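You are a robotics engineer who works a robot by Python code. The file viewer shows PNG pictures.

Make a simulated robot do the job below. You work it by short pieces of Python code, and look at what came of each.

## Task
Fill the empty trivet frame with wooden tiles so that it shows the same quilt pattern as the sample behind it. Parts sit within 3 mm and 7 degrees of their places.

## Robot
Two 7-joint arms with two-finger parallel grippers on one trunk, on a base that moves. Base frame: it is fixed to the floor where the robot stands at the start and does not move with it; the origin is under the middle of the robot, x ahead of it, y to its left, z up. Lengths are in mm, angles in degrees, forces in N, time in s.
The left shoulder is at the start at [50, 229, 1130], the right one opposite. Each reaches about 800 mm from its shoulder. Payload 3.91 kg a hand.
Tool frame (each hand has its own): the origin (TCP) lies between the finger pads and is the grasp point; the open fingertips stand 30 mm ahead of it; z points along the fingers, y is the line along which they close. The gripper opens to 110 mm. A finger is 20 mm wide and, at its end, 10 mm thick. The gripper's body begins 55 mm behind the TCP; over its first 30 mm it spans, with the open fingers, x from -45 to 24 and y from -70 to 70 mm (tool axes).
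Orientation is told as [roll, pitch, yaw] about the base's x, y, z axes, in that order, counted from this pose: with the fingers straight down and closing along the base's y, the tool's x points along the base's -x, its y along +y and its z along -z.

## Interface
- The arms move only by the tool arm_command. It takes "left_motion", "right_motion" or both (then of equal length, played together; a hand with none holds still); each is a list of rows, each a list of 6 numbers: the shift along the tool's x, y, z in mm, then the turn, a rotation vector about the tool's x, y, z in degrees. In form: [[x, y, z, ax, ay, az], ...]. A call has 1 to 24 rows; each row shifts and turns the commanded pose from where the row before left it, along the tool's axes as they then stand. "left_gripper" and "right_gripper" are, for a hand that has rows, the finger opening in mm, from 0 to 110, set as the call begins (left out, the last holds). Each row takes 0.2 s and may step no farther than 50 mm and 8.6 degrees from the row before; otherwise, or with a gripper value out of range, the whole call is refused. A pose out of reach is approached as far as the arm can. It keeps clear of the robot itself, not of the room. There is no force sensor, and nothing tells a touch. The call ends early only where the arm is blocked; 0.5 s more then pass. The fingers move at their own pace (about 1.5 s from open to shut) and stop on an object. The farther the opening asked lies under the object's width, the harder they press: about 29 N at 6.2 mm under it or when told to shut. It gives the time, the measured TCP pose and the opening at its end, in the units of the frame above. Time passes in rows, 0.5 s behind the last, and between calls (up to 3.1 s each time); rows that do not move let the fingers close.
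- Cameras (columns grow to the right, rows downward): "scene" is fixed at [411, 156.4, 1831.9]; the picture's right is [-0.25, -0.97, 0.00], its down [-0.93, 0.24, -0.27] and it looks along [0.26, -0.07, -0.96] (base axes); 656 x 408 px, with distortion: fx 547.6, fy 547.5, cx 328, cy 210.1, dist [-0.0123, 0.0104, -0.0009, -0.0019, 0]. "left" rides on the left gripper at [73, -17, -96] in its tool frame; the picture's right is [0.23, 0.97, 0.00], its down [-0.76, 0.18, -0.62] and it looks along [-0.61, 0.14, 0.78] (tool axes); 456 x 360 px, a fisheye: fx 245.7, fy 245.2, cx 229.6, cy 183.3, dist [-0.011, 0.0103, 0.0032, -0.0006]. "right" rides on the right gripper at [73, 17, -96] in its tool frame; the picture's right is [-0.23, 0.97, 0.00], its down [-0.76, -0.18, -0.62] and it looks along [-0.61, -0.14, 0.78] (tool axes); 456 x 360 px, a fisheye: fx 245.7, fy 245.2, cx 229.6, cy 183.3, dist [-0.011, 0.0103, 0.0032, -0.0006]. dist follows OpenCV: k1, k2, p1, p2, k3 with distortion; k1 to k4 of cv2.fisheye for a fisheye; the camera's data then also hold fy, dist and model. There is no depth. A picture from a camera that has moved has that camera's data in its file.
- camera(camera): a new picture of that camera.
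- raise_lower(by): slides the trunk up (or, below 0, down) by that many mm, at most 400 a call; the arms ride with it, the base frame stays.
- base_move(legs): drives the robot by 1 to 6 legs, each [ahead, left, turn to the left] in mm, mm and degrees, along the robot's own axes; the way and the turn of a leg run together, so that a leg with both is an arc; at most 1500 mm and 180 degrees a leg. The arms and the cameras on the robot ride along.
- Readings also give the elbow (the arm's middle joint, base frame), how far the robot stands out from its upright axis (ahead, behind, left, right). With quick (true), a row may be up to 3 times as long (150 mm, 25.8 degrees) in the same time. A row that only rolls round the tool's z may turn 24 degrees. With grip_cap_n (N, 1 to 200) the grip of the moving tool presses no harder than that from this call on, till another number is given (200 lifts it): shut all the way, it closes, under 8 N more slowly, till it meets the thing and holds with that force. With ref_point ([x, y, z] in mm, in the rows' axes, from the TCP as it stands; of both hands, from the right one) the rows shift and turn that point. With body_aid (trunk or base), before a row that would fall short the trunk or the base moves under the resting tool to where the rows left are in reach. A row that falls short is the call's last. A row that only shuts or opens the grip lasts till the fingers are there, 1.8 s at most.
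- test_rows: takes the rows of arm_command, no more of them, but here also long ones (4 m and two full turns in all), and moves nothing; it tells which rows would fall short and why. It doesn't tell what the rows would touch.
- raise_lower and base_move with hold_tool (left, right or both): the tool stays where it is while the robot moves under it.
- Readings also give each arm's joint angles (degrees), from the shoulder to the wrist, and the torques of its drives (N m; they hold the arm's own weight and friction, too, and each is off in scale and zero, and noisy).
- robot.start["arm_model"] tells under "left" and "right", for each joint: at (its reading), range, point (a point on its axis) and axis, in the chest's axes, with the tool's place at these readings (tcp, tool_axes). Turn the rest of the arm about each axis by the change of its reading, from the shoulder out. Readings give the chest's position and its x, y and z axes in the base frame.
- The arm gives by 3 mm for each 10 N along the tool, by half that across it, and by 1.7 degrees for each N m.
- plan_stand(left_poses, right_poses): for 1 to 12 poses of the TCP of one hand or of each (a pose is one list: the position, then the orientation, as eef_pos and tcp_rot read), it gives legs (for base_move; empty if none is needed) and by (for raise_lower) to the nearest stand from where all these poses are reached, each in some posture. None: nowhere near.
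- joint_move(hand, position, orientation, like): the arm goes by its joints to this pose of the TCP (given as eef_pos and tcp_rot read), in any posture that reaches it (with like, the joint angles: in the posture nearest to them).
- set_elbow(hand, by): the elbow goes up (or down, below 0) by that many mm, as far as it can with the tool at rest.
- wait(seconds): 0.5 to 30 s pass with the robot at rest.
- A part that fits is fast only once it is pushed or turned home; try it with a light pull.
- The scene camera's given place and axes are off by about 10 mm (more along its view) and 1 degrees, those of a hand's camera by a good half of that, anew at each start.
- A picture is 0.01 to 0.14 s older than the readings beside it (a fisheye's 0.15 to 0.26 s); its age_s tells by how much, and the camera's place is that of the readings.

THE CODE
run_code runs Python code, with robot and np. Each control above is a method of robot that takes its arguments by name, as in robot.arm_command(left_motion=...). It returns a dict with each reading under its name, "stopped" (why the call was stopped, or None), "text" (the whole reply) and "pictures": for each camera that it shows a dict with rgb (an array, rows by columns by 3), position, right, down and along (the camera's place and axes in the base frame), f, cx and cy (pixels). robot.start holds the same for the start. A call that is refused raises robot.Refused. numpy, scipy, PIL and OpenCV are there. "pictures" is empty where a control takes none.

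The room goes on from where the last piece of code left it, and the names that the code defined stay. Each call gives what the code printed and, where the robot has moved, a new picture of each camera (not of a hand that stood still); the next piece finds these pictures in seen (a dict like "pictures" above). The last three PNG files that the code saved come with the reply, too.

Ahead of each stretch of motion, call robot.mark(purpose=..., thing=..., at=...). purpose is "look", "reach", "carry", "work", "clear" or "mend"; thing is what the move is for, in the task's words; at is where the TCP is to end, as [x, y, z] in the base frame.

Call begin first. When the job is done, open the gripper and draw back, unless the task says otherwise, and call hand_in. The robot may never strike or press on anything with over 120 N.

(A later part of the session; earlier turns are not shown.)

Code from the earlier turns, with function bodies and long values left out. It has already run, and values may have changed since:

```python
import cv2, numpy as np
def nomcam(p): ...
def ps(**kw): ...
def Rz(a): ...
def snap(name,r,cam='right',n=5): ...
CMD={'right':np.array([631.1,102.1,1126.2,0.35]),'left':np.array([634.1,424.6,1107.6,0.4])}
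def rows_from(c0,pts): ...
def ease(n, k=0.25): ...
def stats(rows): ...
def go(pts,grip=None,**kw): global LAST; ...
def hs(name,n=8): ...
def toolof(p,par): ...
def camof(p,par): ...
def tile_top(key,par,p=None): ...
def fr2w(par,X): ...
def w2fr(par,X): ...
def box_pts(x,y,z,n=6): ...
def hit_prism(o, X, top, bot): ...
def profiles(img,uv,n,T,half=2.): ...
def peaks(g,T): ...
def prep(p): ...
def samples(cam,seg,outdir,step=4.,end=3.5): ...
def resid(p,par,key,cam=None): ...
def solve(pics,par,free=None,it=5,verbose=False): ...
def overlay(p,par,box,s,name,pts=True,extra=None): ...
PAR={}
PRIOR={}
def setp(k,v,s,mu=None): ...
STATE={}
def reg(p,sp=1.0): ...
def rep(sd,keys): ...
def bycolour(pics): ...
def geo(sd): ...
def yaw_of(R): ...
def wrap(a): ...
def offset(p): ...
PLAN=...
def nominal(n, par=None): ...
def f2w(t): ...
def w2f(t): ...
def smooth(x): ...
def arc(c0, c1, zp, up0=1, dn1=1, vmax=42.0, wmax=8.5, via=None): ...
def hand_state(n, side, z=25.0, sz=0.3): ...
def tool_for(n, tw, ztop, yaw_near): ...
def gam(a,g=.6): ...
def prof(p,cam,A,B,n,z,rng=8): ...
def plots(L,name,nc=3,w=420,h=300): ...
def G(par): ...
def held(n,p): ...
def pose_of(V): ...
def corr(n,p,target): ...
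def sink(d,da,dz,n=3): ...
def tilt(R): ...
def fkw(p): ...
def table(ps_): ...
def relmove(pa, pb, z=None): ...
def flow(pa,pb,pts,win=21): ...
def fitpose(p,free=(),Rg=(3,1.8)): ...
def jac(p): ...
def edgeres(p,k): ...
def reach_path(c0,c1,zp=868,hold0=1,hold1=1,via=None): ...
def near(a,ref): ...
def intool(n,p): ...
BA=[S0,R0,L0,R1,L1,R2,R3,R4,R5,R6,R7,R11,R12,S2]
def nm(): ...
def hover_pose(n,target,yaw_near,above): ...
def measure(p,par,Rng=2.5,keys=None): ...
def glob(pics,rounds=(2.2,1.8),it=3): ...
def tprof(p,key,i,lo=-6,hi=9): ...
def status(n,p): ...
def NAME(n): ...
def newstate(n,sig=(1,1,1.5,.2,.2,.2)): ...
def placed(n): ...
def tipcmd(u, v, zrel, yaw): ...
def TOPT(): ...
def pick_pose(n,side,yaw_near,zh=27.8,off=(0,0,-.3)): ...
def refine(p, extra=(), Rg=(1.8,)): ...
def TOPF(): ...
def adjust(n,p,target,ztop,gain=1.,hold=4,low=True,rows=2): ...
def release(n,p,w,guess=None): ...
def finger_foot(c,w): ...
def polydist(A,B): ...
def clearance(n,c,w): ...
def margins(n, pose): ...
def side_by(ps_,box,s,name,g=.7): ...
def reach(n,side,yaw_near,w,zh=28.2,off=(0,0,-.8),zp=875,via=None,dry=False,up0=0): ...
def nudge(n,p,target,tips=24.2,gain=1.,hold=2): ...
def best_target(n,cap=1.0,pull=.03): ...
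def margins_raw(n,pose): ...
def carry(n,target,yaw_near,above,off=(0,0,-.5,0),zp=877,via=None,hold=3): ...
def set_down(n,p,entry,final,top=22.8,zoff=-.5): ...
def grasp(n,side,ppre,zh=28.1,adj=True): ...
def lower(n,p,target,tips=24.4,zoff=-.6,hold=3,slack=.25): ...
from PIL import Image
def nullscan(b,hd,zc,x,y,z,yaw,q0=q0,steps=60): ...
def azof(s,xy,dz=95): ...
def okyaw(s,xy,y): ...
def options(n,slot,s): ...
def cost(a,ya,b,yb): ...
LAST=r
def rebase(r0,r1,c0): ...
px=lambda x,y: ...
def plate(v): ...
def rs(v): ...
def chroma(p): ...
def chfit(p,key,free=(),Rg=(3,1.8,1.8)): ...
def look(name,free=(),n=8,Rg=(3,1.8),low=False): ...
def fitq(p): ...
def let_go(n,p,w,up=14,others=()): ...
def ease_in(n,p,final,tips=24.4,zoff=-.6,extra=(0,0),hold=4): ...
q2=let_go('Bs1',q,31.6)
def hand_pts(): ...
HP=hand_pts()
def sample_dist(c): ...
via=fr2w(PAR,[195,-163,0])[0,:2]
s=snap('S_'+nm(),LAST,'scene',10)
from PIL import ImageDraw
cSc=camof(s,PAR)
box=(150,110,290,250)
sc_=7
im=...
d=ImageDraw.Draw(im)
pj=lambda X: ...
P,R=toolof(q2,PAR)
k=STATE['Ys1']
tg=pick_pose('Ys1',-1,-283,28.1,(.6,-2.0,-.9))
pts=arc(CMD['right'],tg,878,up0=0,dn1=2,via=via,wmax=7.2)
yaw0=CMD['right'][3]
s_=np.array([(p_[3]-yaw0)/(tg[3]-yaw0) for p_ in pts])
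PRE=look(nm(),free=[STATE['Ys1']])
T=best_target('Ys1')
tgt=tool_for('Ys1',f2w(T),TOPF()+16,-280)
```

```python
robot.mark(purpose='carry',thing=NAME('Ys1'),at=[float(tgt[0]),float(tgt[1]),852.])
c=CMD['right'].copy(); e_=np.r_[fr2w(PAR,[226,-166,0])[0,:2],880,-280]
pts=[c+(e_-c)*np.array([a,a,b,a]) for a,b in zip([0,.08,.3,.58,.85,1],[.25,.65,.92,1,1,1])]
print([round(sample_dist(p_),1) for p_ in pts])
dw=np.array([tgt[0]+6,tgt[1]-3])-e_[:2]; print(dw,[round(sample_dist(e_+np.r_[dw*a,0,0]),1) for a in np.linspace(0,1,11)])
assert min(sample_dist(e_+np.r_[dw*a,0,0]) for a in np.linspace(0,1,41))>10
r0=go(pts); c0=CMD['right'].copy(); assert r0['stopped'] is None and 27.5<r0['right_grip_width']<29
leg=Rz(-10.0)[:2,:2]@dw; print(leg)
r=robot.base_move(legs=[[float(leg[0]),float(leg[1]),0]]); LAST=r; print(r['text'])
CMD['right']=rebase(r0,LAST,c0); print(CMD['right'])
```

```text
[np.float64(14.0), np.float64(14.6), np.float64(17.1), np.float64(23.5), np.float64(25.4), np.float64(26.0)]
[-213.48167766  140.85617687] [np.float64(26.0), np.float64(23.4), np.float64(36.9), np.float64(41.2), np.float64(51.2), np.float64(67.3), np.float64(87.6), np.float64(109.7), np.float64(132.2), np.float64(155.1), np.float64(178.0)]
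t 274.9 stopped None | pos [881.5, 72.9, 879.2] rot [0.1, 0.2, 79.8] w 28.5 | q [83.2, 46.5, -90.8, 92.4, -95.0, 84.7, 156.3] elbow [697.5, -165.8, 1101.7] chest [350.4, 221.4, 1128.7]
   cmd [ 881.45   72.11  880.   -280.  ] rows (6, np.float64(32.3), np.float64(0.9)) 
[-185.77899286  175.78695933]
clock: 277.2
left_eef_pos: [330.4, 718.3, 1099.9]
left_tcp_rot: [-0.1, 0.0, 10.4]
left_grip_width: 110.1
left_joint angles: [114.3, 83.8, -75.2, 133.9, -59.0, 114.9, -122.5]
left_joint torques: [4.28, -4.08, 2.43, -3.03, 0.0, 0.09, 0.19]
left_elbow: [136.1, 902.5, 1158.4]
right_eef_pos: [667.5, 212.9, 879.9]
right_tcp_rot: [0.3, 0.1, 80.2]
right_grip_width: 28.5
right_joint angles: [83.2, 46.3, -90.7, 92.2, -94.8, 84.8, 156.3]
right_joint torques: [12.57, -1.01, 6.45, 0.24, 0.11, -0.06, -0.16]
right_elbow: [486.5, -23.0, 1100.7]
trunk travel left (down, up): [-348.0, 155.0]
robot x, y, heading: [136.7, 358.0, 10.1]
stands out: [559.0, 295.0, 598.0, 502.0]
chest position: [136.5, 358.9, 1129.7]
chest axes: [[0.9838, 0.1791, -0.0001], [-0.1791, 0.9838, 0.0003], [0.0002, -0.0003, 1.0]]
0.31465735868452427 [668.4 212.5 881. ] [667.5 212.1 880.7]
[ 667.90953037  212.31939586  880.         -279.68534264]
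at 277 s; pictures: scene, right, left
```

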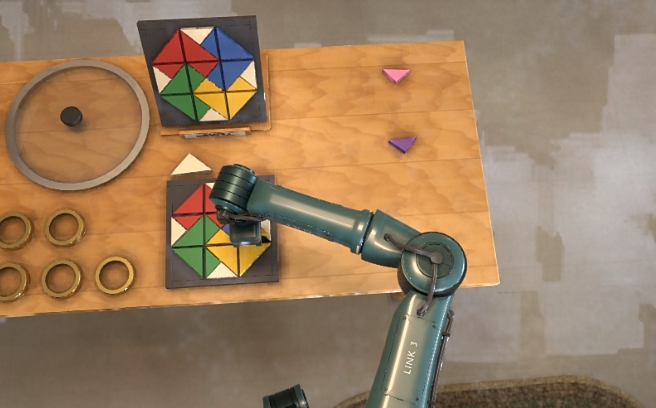

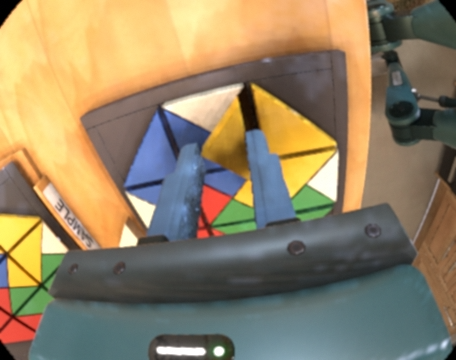

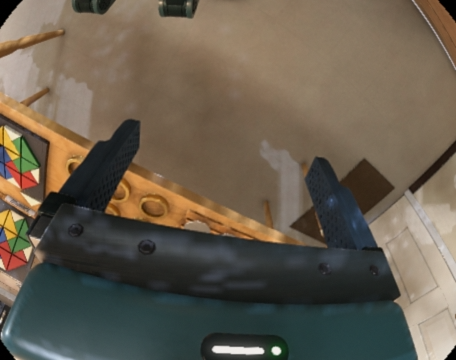

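```python
p=hs(nm(),8); p['low']=True; reg(p,2.); k='pose_'+p['name']; PRIOR[k]=(np.array([.5,-1,-.4,0,0,0]),np.array([2.5,2.5,.9,.15,.15,.3])); BA.append(p)
res_=[]
for x0 in (-2,0,2,4):
    for y0 in (-4,-2,0,2):
        PAR[k][:]=[x0,y0,-.4,0,0,0]; fitpose(p,(),(2.5,1.8)); res_.append((fitq(p),PAR[k].copy()))
res_.sort(key=lambda r:-r[0][0]); print([(r[0],r[1][:3].round(1).tolist()) for r in res_[:6]])
PAR[k][:]=res_[0][1]; fitpose(p,(),(1.8,)); refine(p); P,R=toolof(p,PAR); print('offset',offset(p).round(2),'tilt',tilt(R).round(2)); status('Ys1',p); print(PAR[STATE['Ys1']].round(2),edgeres(p,STATE['Ys1']))
for n in ['Cs3','BL2','YL1']: placed(n)
H0=p; overlay(p,PAR,(120,40,330,250),4,'a.png')
```

```text
[((349, 0.27), [0.2, 0.3, 0.0]), ((344, 0.27), [0.2, 0.3, 0.0]), ((344, 0.27), [0.2, 0.3, 0.0]), ((344, 0.27), [0.2, 0.3, 0.0]), ((343, 0.28), [0.2, 0.3, 0.0]), ((342, 0.27), [0.2, 0.3, 0.0])]
offset [-0.05  0.63  0.01 -0.15] tilt [-0.02  0.25]
Ys1 at [-8.740e+00 -6.512e+01 -2.000e-02] err [ 6.38 -2.12 -0.02] top [54.24 54.4  54.4 ] tips 52.14 torq [12.57, -1.01, 6.45, 0.24, 0.11, -0.06, -0.16]
[ 8.400e-01 -1.900e-01  2.782e+01 -9.015e+01 -8.000e-02 -6.000e-02
 -1.700e-01] {0: -0.07, 5: 0.81, 4002: -1.59}
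  placed Cs3 err [ 0.51 -0.03 -0.  ] tops [21.94 21.68 21.79]
  placed BL2 err [-0.49  0.26  0.29] tops [22.12 21.62 21.95]
  placed YL1 err [-0.04 -0.4  -0.06] tops [22.18 22.05 22.11]
at 277 s; pictures: a.png
```

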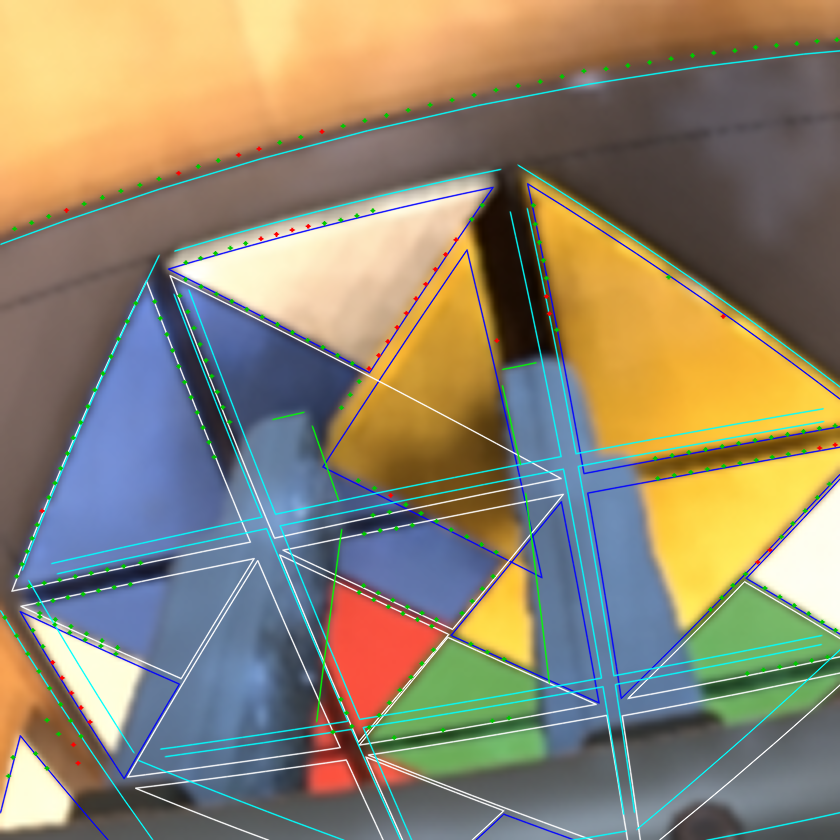

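```python
T=best_target('Ys1'); print(T-nominal('Ys1'),margins('Ys1',T))
d_,da,zt_,cur=corr('Ys1',H0,T); pts=sink(d_,da,38.4-zt_,4); go(pts+[pts[-1]]*4)
BIAS=np.array([.2,.2,-.1])
H=look(nm(),low=True); status('Ys1',H); print(edgeres(H,STATE['Ys1']),PAR[STATE['Ys1']].round(2))
overlay(H,PAR,(120,40,330,250),4,'a.png')
```

```text
[ 0.34837535 -0.46684435  0.001723  ] {'near': 0.95, 'left': 1.92, 'right': 0.98, 'Cs3': 1.0, 'BL2': 0.93}
t 278.9 stopped None | pos [662.5, 217.7, 863.9] rot [0.4, 0.1, 80.2] w 28.5 | q [81.4, 46.1, -91.4, 92.9, -96.2, 83.0, 157.4] elbow [484.8, -23.4, 1092.2] chest [136.6, 359.7, 1128.4]
   cmd [ 662.25  214.99  864.05 -279.66] rows (8, np.float64(6.4), np.float64(0.0)) 
R125 offset [-0.26  1.23 -1.06 -0.17] tilt [-0.05  0.31] sd [0.11 0.13 0.14] rms (344, 0.18)
Ys1 at [-15.21 -62.85  -0.11] err [-0.08  0.16 -0.11] top [37.22 37.41 37.44] tips 35.13 torq [12.78, -0.43, 6.41, 0.5, 0.05, -0.06, -0.13]
{0: -0.24, 5: 0.02, 4002: -1.4} [ 7.500e-01 -1.100e-01  2.781e+01 -9.023e+01 -1.200e-01 -7.000e-02
 -2.000e-02]
at 279 s; pictures: scene, right, a.png
```

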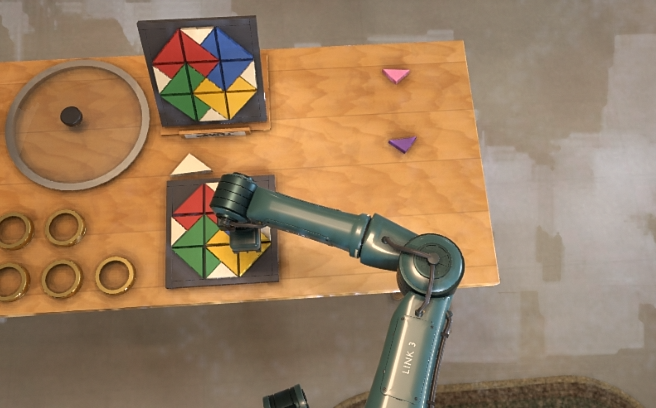

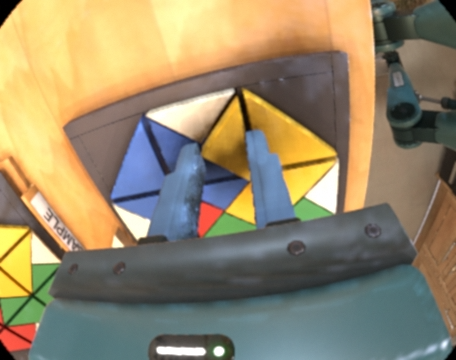

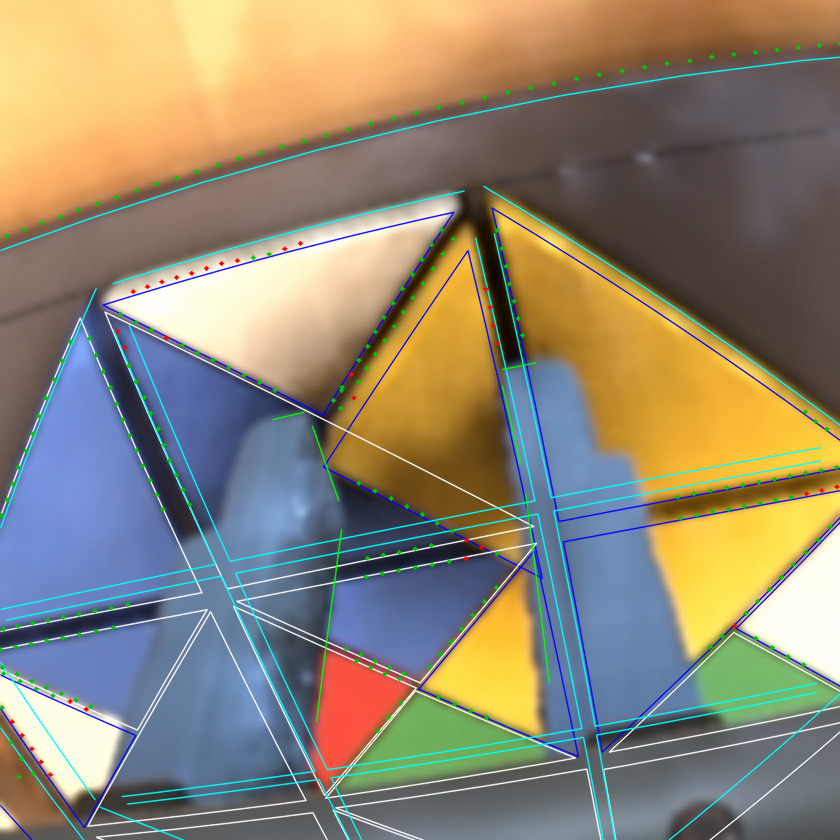

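```python
T=best_target('Ys1')+[-.05,0,0]; print(T-nominal('Ys1'),margins('Ys1',T))
q=lower('Ys1',H,T,tips=24.35,zoff=-.9,slack=0.05,hold=4)
overlay(q,PAR,(140,60,310,230),5,'a.png')
```

```text
[ 0.30273972 -0.46926935  0.00993666] {'near': 0.9, 'left': 1.92, 'right': 0.98, 'Cs3': 1.04, 'BL2': 0.97}
t 280.6 stopped None | pos [661.8, 217.7, 851.7] rot [0.4, 0.1, 80.2] w 28.5 | q [80.3, 46.0, -91.7, 92.3, -97.0, 81.9, 157.0] elbow [488.5, -24.0, 1091.8] chest [136.6, 359.7, 1128.4]
   cmd [ 662.55  214.25  853.15 -279.55] rows (8, np.float64(4.4), np.float64(0.1)) 
R126 offset [ 0.19  0.34 -1.05 -0.28] tilt [-0.05  0.32] sd [0.11 0.13 0.13] rms (306, 0.19)
Ys1 at [-14.3  -64.31  -0.18] err [ 0.82 -1.31 -0.18] top [26.29 26.51 26.52] tips 24.23 torq [13.0, -1.14, 6.31, 0.53, 0.05, -0.07, -0.14]
{0: -0.12, 4: -0.48, 4002: -0.73} {'near': 1.34, 'left': 2.72, 'right': 0.18, 'Cs3': 0.04, 'BL2': 1.11}
at 281 s; pictures: scene, right, a.png
```

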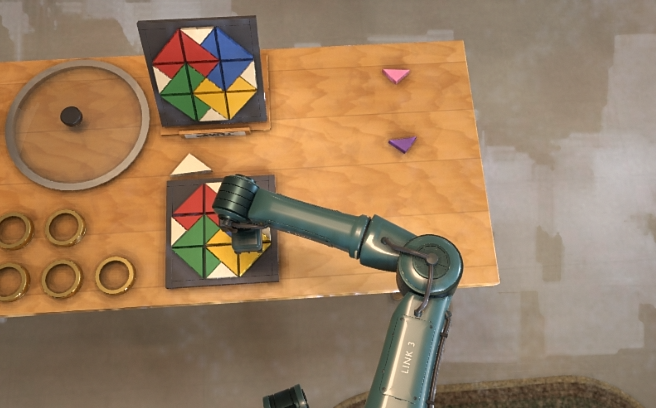

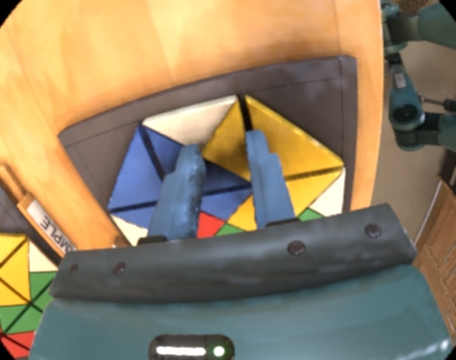

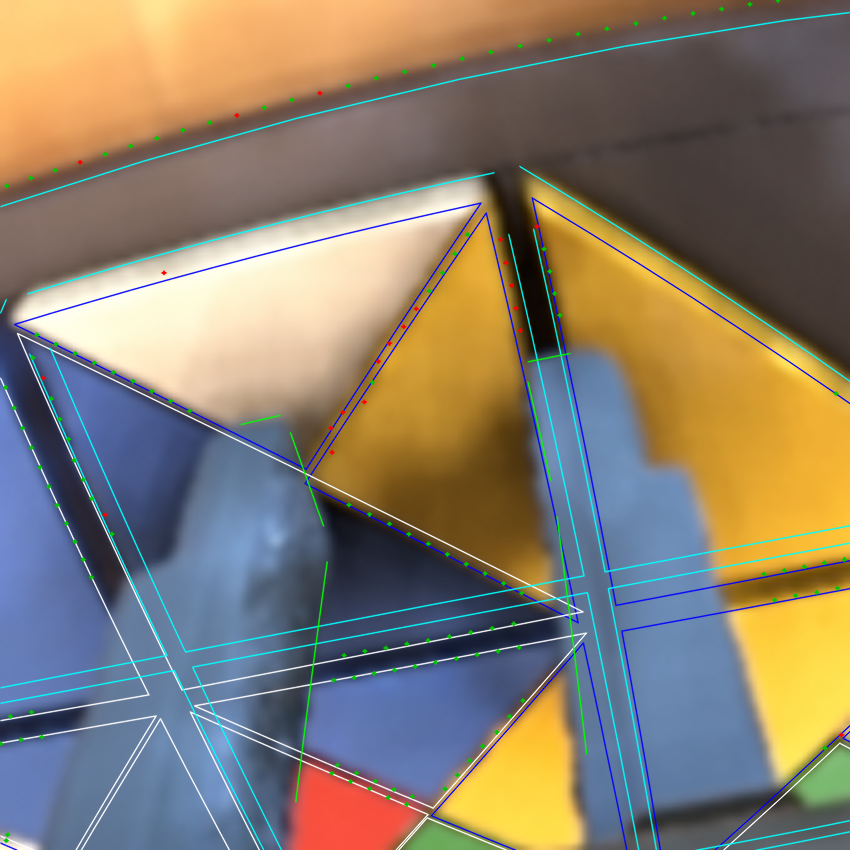

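```python
q=nudge('Ys1',q,T,tips=24.1,gain=.75,hold=3)
```

```text
t 281.5 stopped None | pos [661.8, 217.8, 851.7] rot [0.3, 0.2, 80.7] w 28.5 | q [80.3, 46.0, -91.7, 92.3, -97.0, 81.9, 156.5] elbow [488.5, -24.0, 1091.8] chest [136.6, 359.7, 1128.4]
   cmd [ 662.27  214.94  853.03 -279.36] rows (4, np.float64(0.8), np.float64(0.2)) 
R127 offset [ 0.43 -0.12 -0.78  0.04] tilt [-0.14  0.3 ] sd [0.11 0.13 0.13] rms (303, 0.17)
Ys1 at [-14.42 -64.16   0.28] err [ 0.71 -1.15  0.28] top [26.42 26.6  26.69] tips 24.37 torq [12.74, -0.92, 6.39, 0.51, 0.03, -0.09, -0.12]
{'near': 1.17, 'left': 2.68, 'right': 0.22, 'Cs3': 0.14, 'BL2': 1.31}
at 282 s; pictures: scene
```

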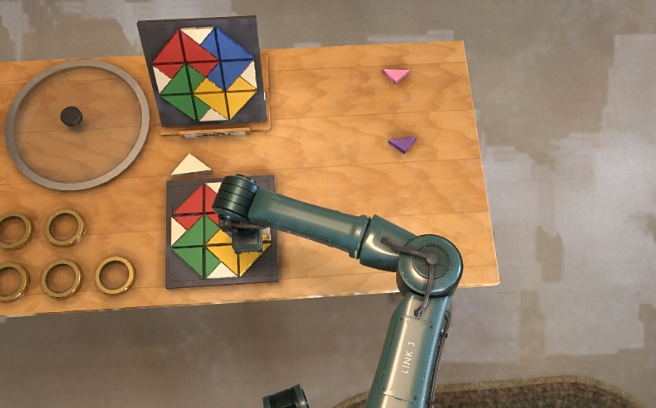

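```python
q=nudge('Ys1',q,T+[0,0,.2],tips=24.1,gain=.8,hold=3)
```

```text
t 282.4 stopped None | pos [662.2, 218.4, 851.7] rot [0.3, 0.2, 80.7] w 28.5 | q [80.3, 45.9, -91.7, 92.3, -97.0, 81.9, 156.6] elbow [488.5, -24.0, 1091.8] chest [136.6, 359.7, 1128.4]
   cmd [ 662.05  215.54  852.75 -279.44] rows (4, np.float64(0.7), np.float64(0.1)) 
R128 offset [ 0.19  0.08 -0.59  0.1 ] tilt [-0.17  0.26] sd [0.11 0.12 0.13] rms (322, 0.18)
Ys1 at [-15.02 -63.46   0.24] err [ 0.1  -0.46  0.24] top [26.34 26.5  26.61] tips 24.29 torq [12.56, -0.31, 6.27, 0.51, 0.04, -0.07, -0.14]
{'near': 0.58, 'left': 1.97, 'right': 0.93, 'Cs3': 1.1, 'BL2': 1.25}
at 282 s; pictures: scene
```

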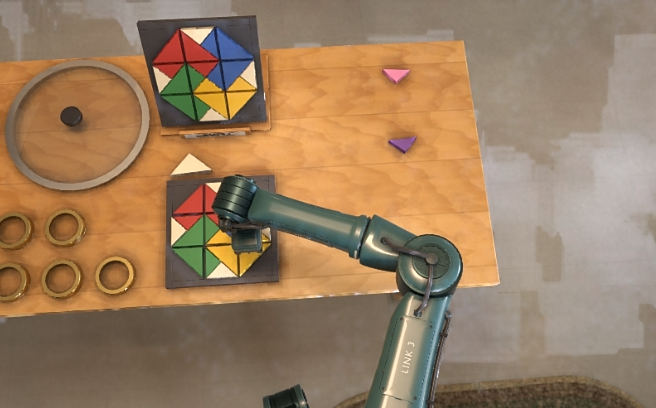

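```python
q2=let_go('Ys1',q,32.)
overlay(q2,PAR,(140,60,310,230),5,'a.png')
```

```text
Ys1 at [-15.02 -63.46   0.24] err [ 0.1  -0.46  0.24] top [26.34 26.5  26.61] tips 24.29 torq [12.56, -0.31, 6.27, 0.51, 0.04, -0.07, -0.14]
t 284.0 stopped None | pos [662.4, 218.8, 867.4] rot [0.3, 0.2, 80.7] w 32.3 | q [81.6, 46.1, -91.0, 93.0, -96.1, 83.6, 156.9] elbow [488.1, -20.8, 1093.7] chest [136.6, 359.7, 1128.4]
   cmd [ 662.05  215.54  866.75 -279.44] rows (6, np.float64(7.0), np.float64(0.0)) 
  placed Ys1 err [-0.49 -0.43  0.28] tops [22.31 22.3  22.3 ]
{0: -0.05, 2: -0.16, 4: 0.01} {'near': -0.03, 'left': 1.95, 'right': 0.95, 'Cs3': 1.54, 'BL2': 1.64} (346, 0.13)
at 284 s; pictures: scene, right, a.png
```

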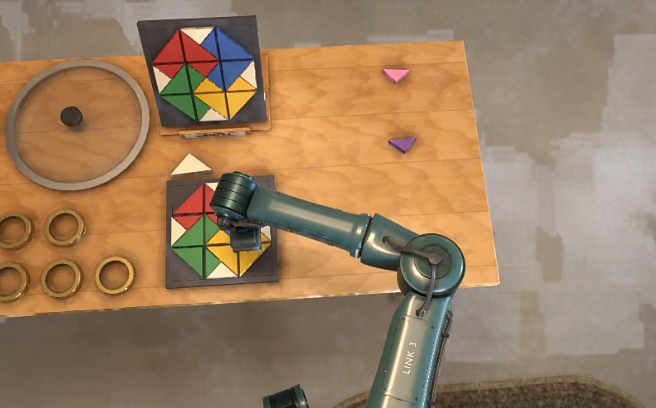

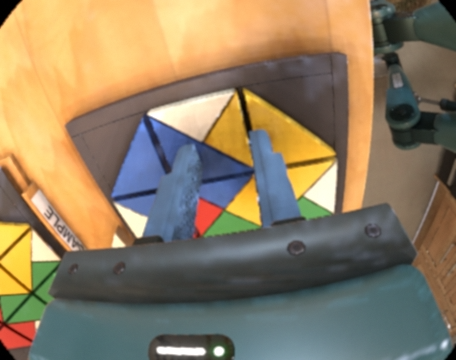

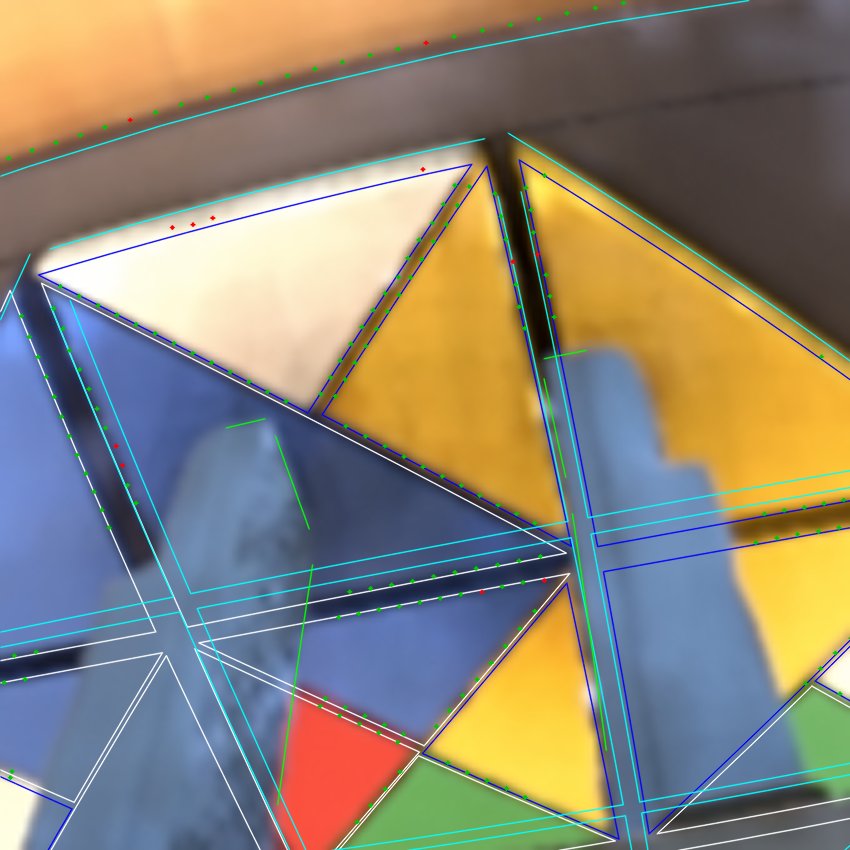

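```python
c=CMD['right'].copy(); e_=np.array([625,105,1020,-280.])
sx=ease(8); sz=np.sin(np.pi/2*np.arange(1,9)/8)*.6+sx*.4
pts=[c+(e_-c)*np.array([a**1.3,a**1.3,b,a]) for a,b in zip(sx,sz)]
tr=robot.test_rows(right_motion=rows_from(c,pts))['text']; print(tr,stats(rows_from(c,pts))); assert tr.startswith('every')
robot.mark(purpose='clear',thing='the filled trivet frame',at=[float(x) for x in e_[:3]])
go(pts,grip=110,grip_cap_n=200)
F=hs(nm(),10); sF=snap('S_'+nm(),LAST,'scene',12); reg(sF)
Image.fromarray(np.clip(255*(sF['avg']/255)**.8,0,255).astype('uint8')).crop((125,5,300,300)).resize((700,1180),Image.LANCZOS).save('a.png')
Image.fromarray(np.clip(F['avg'],0,255).astype('uint8')).crop((90,40,370,260)).resize((1120,880),Image.LANCZOS).save('b.png')
```

```text
every row is in reach (8, np.float64(29.8), np.float64(0.1))
t 286.2 stopped None | pos [624.1, 107.8, 1021.0] rot [0.0, -0.1, 80.3] w 109.7 | q [95.1, 65.5, -81.3, 103.5, -84.7, 102.5, 148.8] elbow [417.7, -102.1, 1144.1] chest [136.7, 359.7, 1128.4]
   cmd [ 625.  105. 1020. -280.] rows (8, np.float64(29.8), np.float64(0.1))
at 286 s; pictures: scene, right, a.png, b.png
```

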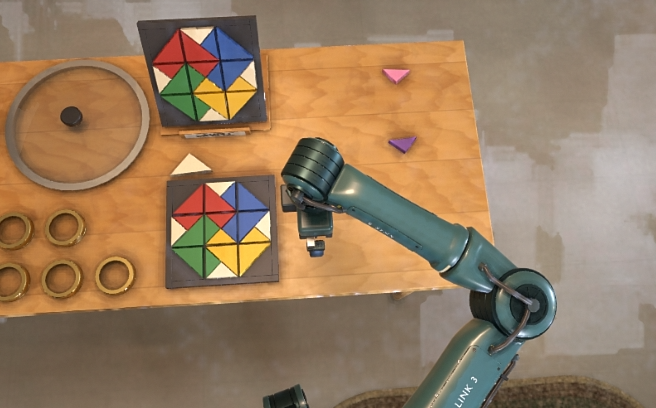

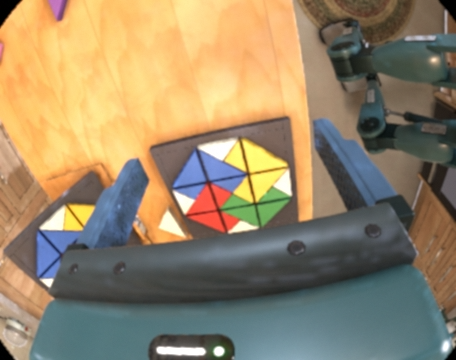

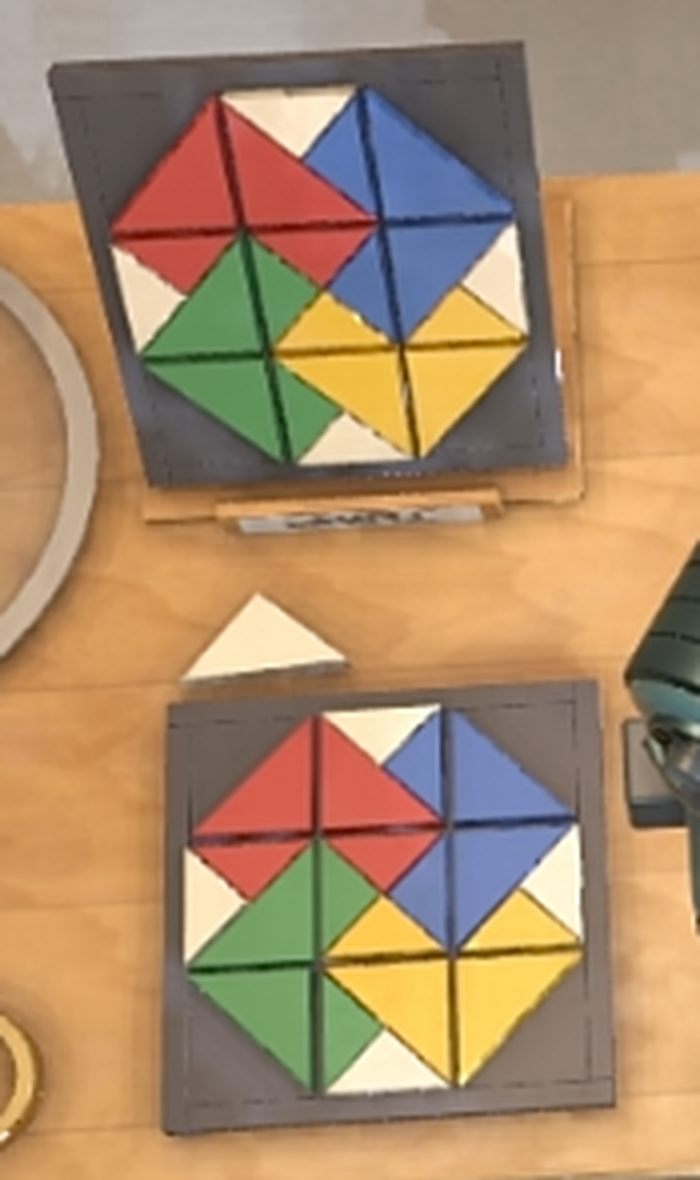

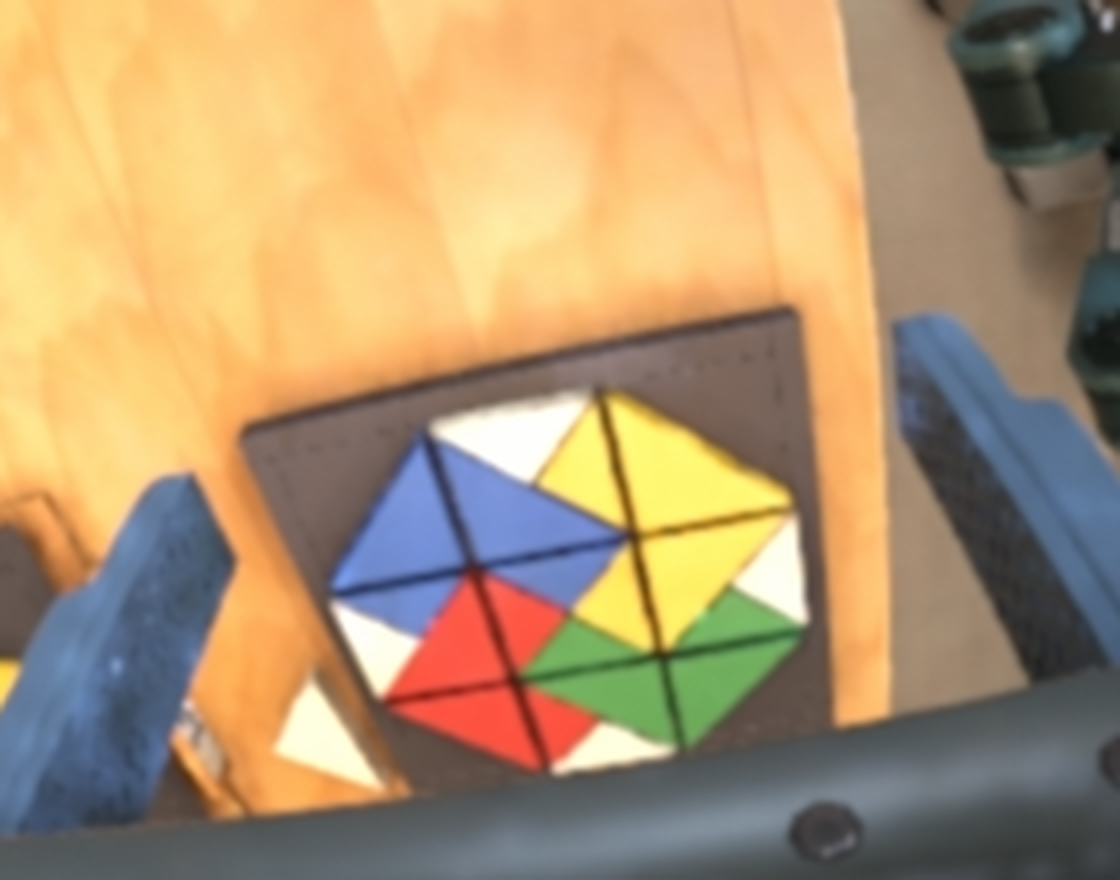

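```python
F['low']=False; reg(F,2.); k='pose_'+F['name']; PRIOR[k]=(np.zeros(6),np.array([2.5,2.5,1.5,.3,.3,.3])); BA.append(F); fitpose(F,(),(3,2,1.8)); print(fitq(F))
measure(sF,PAR,1.8)
for n in PLAN:
    k=STATE[n]; v=w2f(PAR[k][:3]); e=np.r_[v[:2]-nominal(n)[:2],wrap(v[2]-nominal(n)[2])]
    print(n,k,'off %.1f mm %.1f deg'%(np.hypot(*e[:2]),e[2]),'tops',w2fr(PAR,tile_top(k,PAR)[0])[:,2].round(1),'hand px',edgeres(F,k) if k in F['meas'] else None)
overlay(F,PAR,(140,110,310,245),6.5,'a.png'); overlay(sF,PAR,(160,165,290,295),8,'b.png')
s0=robot.start['pictures']['scene']['rgb'].astype(float); s1=sF['avg']
Image.fromarray(np.vstack([s0,s1,np.clip(np.abs(s0*s1.mean()/s0.mean()-s1)*3,0,255)]).clip(0,255).astype('uint8')).save('c.png')
```

```text
(307, 0.18)
BL2 BL2@frame2 off 0.6 mm 0.2 deg tops [22.1 21.7 21.9] hand px {0: 0.13, 4: 0.1}
BL1 BL1@frame off 0.3 mm -0.4 deg tops [22.3 22.1 22.1] hand px {0: 0.18, 2: -0.45, 4: 0.05}
GL1 GL1@frame off 0.5 mm 0.2 deg tops [22.3 22.2 22.2] hand px {0: 0.24, 2: 0.13, 4: 0.18}
GL2 GL2@frame off 0.7 mm 0.0 deg tops [22.4 22.4 22.4] hand px {0: 0.22, 2: -0.17, 4: -0.07}
YL2 YL2@frame off 0.2 mm -0.1 deg tops [22.2 22.3 22.4] hand px {0: -0.08, 2: -0.38, 4: 0.2}
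YL1 YL1@frame off 0.4 mm -0.0 deg tops [22.2 22.  22.1] hand px {0: 0.04, 2: -0.29, 4: 0.06}
RL1 RL1@frame off 0.4 mm -0.2 deg tops [22.5 22.6 22.7] hand px {0: 0.02, 2: -0.25, 4: 0.05}
RL2 RL2@frame off 0.6 mm -0.1 deg tops [22.4 22.3 22.4] hand px {0: 0.07, 4: 0.33}
Rs1 Rs1@frame off 0.9 mm -0.0 deg tops [22.5 22.5 22.4] hand px {2: -0.02}
Rs2 Rs2@frame off 0.6 mm -0.1 deg tops [22.4 22.3 22.5] hand px {2: 0.05, 4: -0.03}
Bs1 Bs1@frame off 0.1 mm 0.0 deg tops [22.2 22.2 22.2] hand px {0: -0.12, 2: 0.28, 4: 0.07}
Bs2 Bs2@frame5 off 0.8 mm 0.1 deg tops [22.1 22.  22.1] hand px {0: 0.51, 2: 0.61, 4: 0.1}
Ys1 Ys1@frame off 0.6 mm 0.3 deg tops [22.3 22.3 22.3] hand px {0: -0.05, 2: 0.42}
Ys2 Ys2@frame2 off 1.1 mm 0.1 deg tops [22.3 22.3 22.2] hand px {0: -0.41, 2: -0.43}
Gs1 Gs1@frame off 1.0 mm -0.0 deg tops [22.3 22.3 22.2] hand px {2: 0.06}
Gs2 Gs2@frame off 1.0 mm 0.4 deg tops [22.  22.1 22.1] hand px {2: 0.23}
Cs1 Cs1@frame2 off 0.5 mm -0.3 deg tops [22.2 21.9 22.6] hand px {2: 0.06, 4: 0.17}
Cs4 Cs4@frame3 off 0.8 mm 0.2 deg tops [22.1 22.  22. ] hand px None
Cs2 Cs2@frame2 off 0.7 mm -0.0 deg tops [22.1 22.  21.9] hand px {0: 0.17, 2: -0.19}
Cs3 Cs3@frame off 0.5 mm 0.0 deg tops [21.9 21.6 21.8] hand px {0: 0.52, 2: -0.08, 4: 0.0}
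at 286 s; pictures: a.png, b.png, c.png
```

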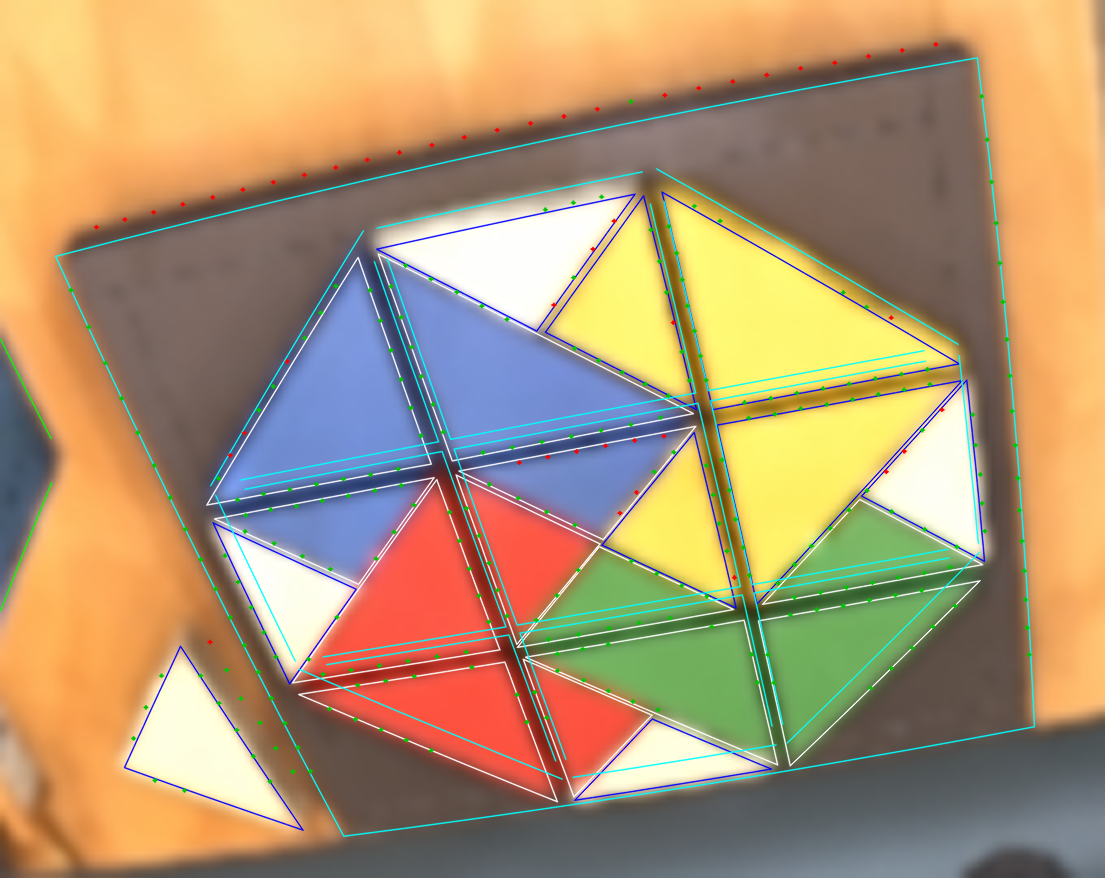

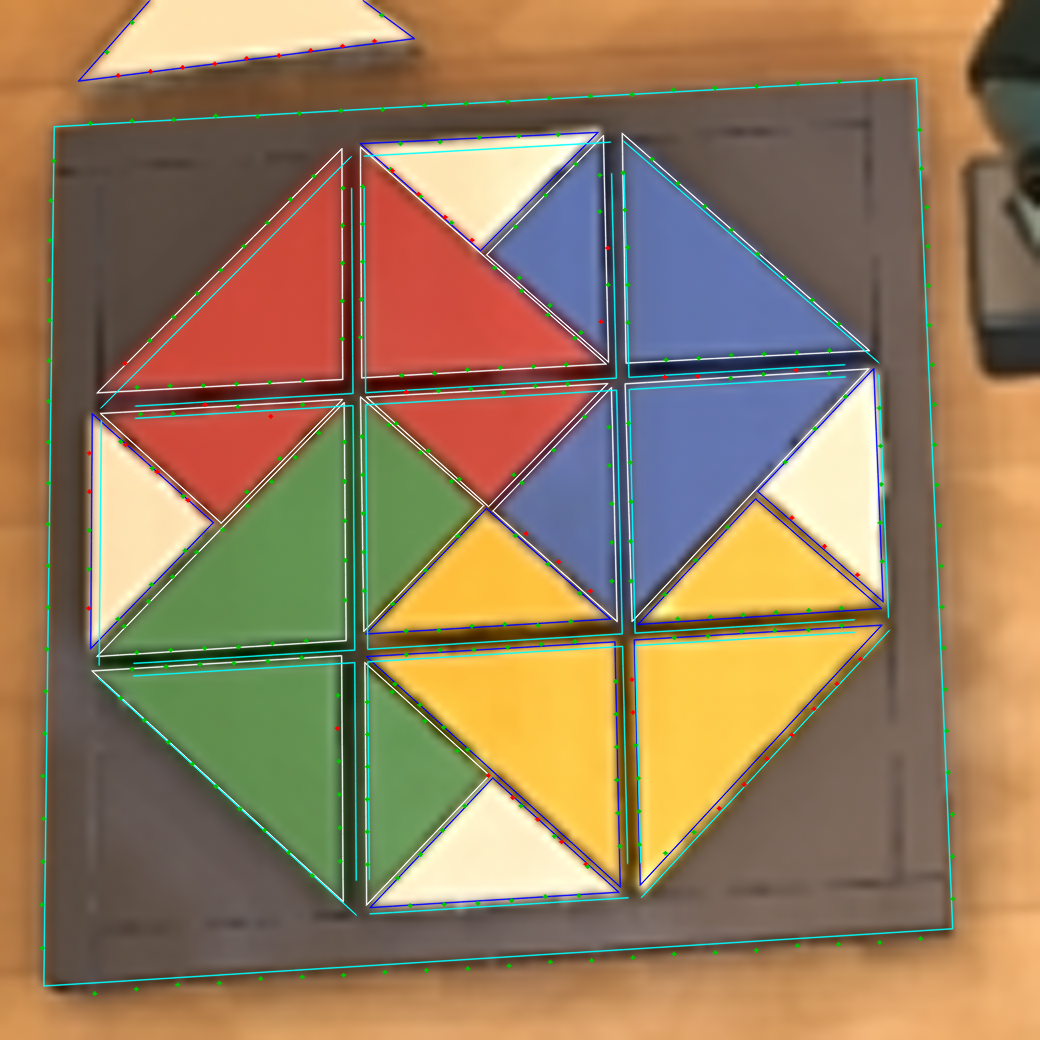

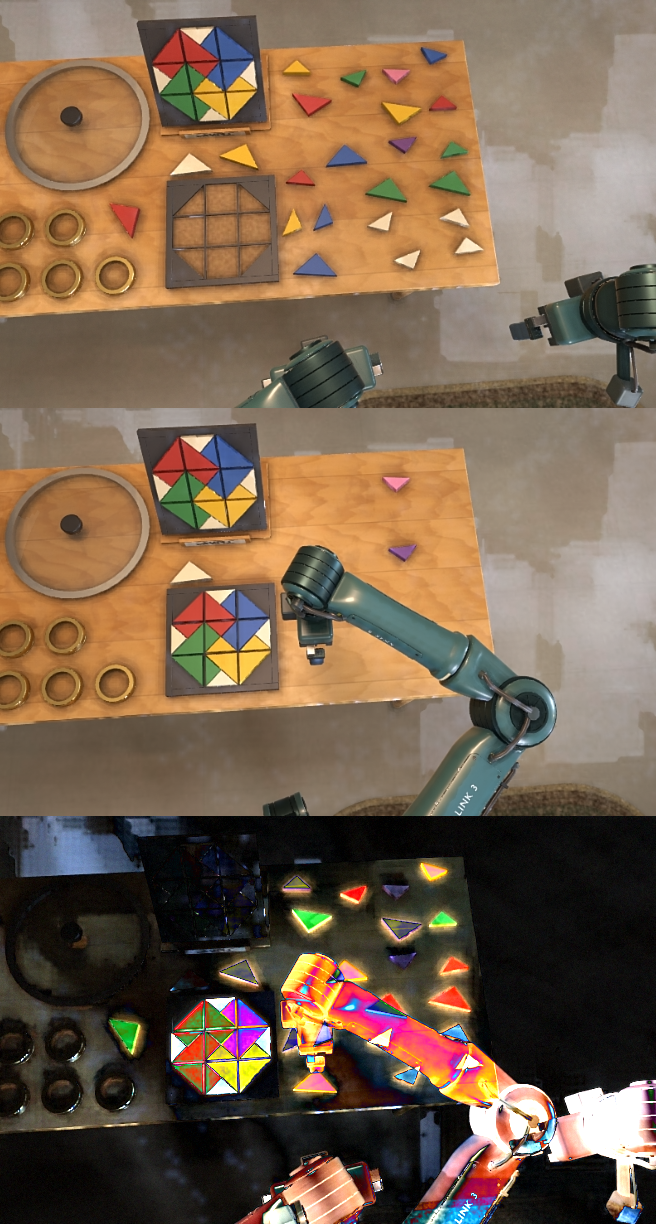

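Request:
hand_in()

```text
Handed in.
```

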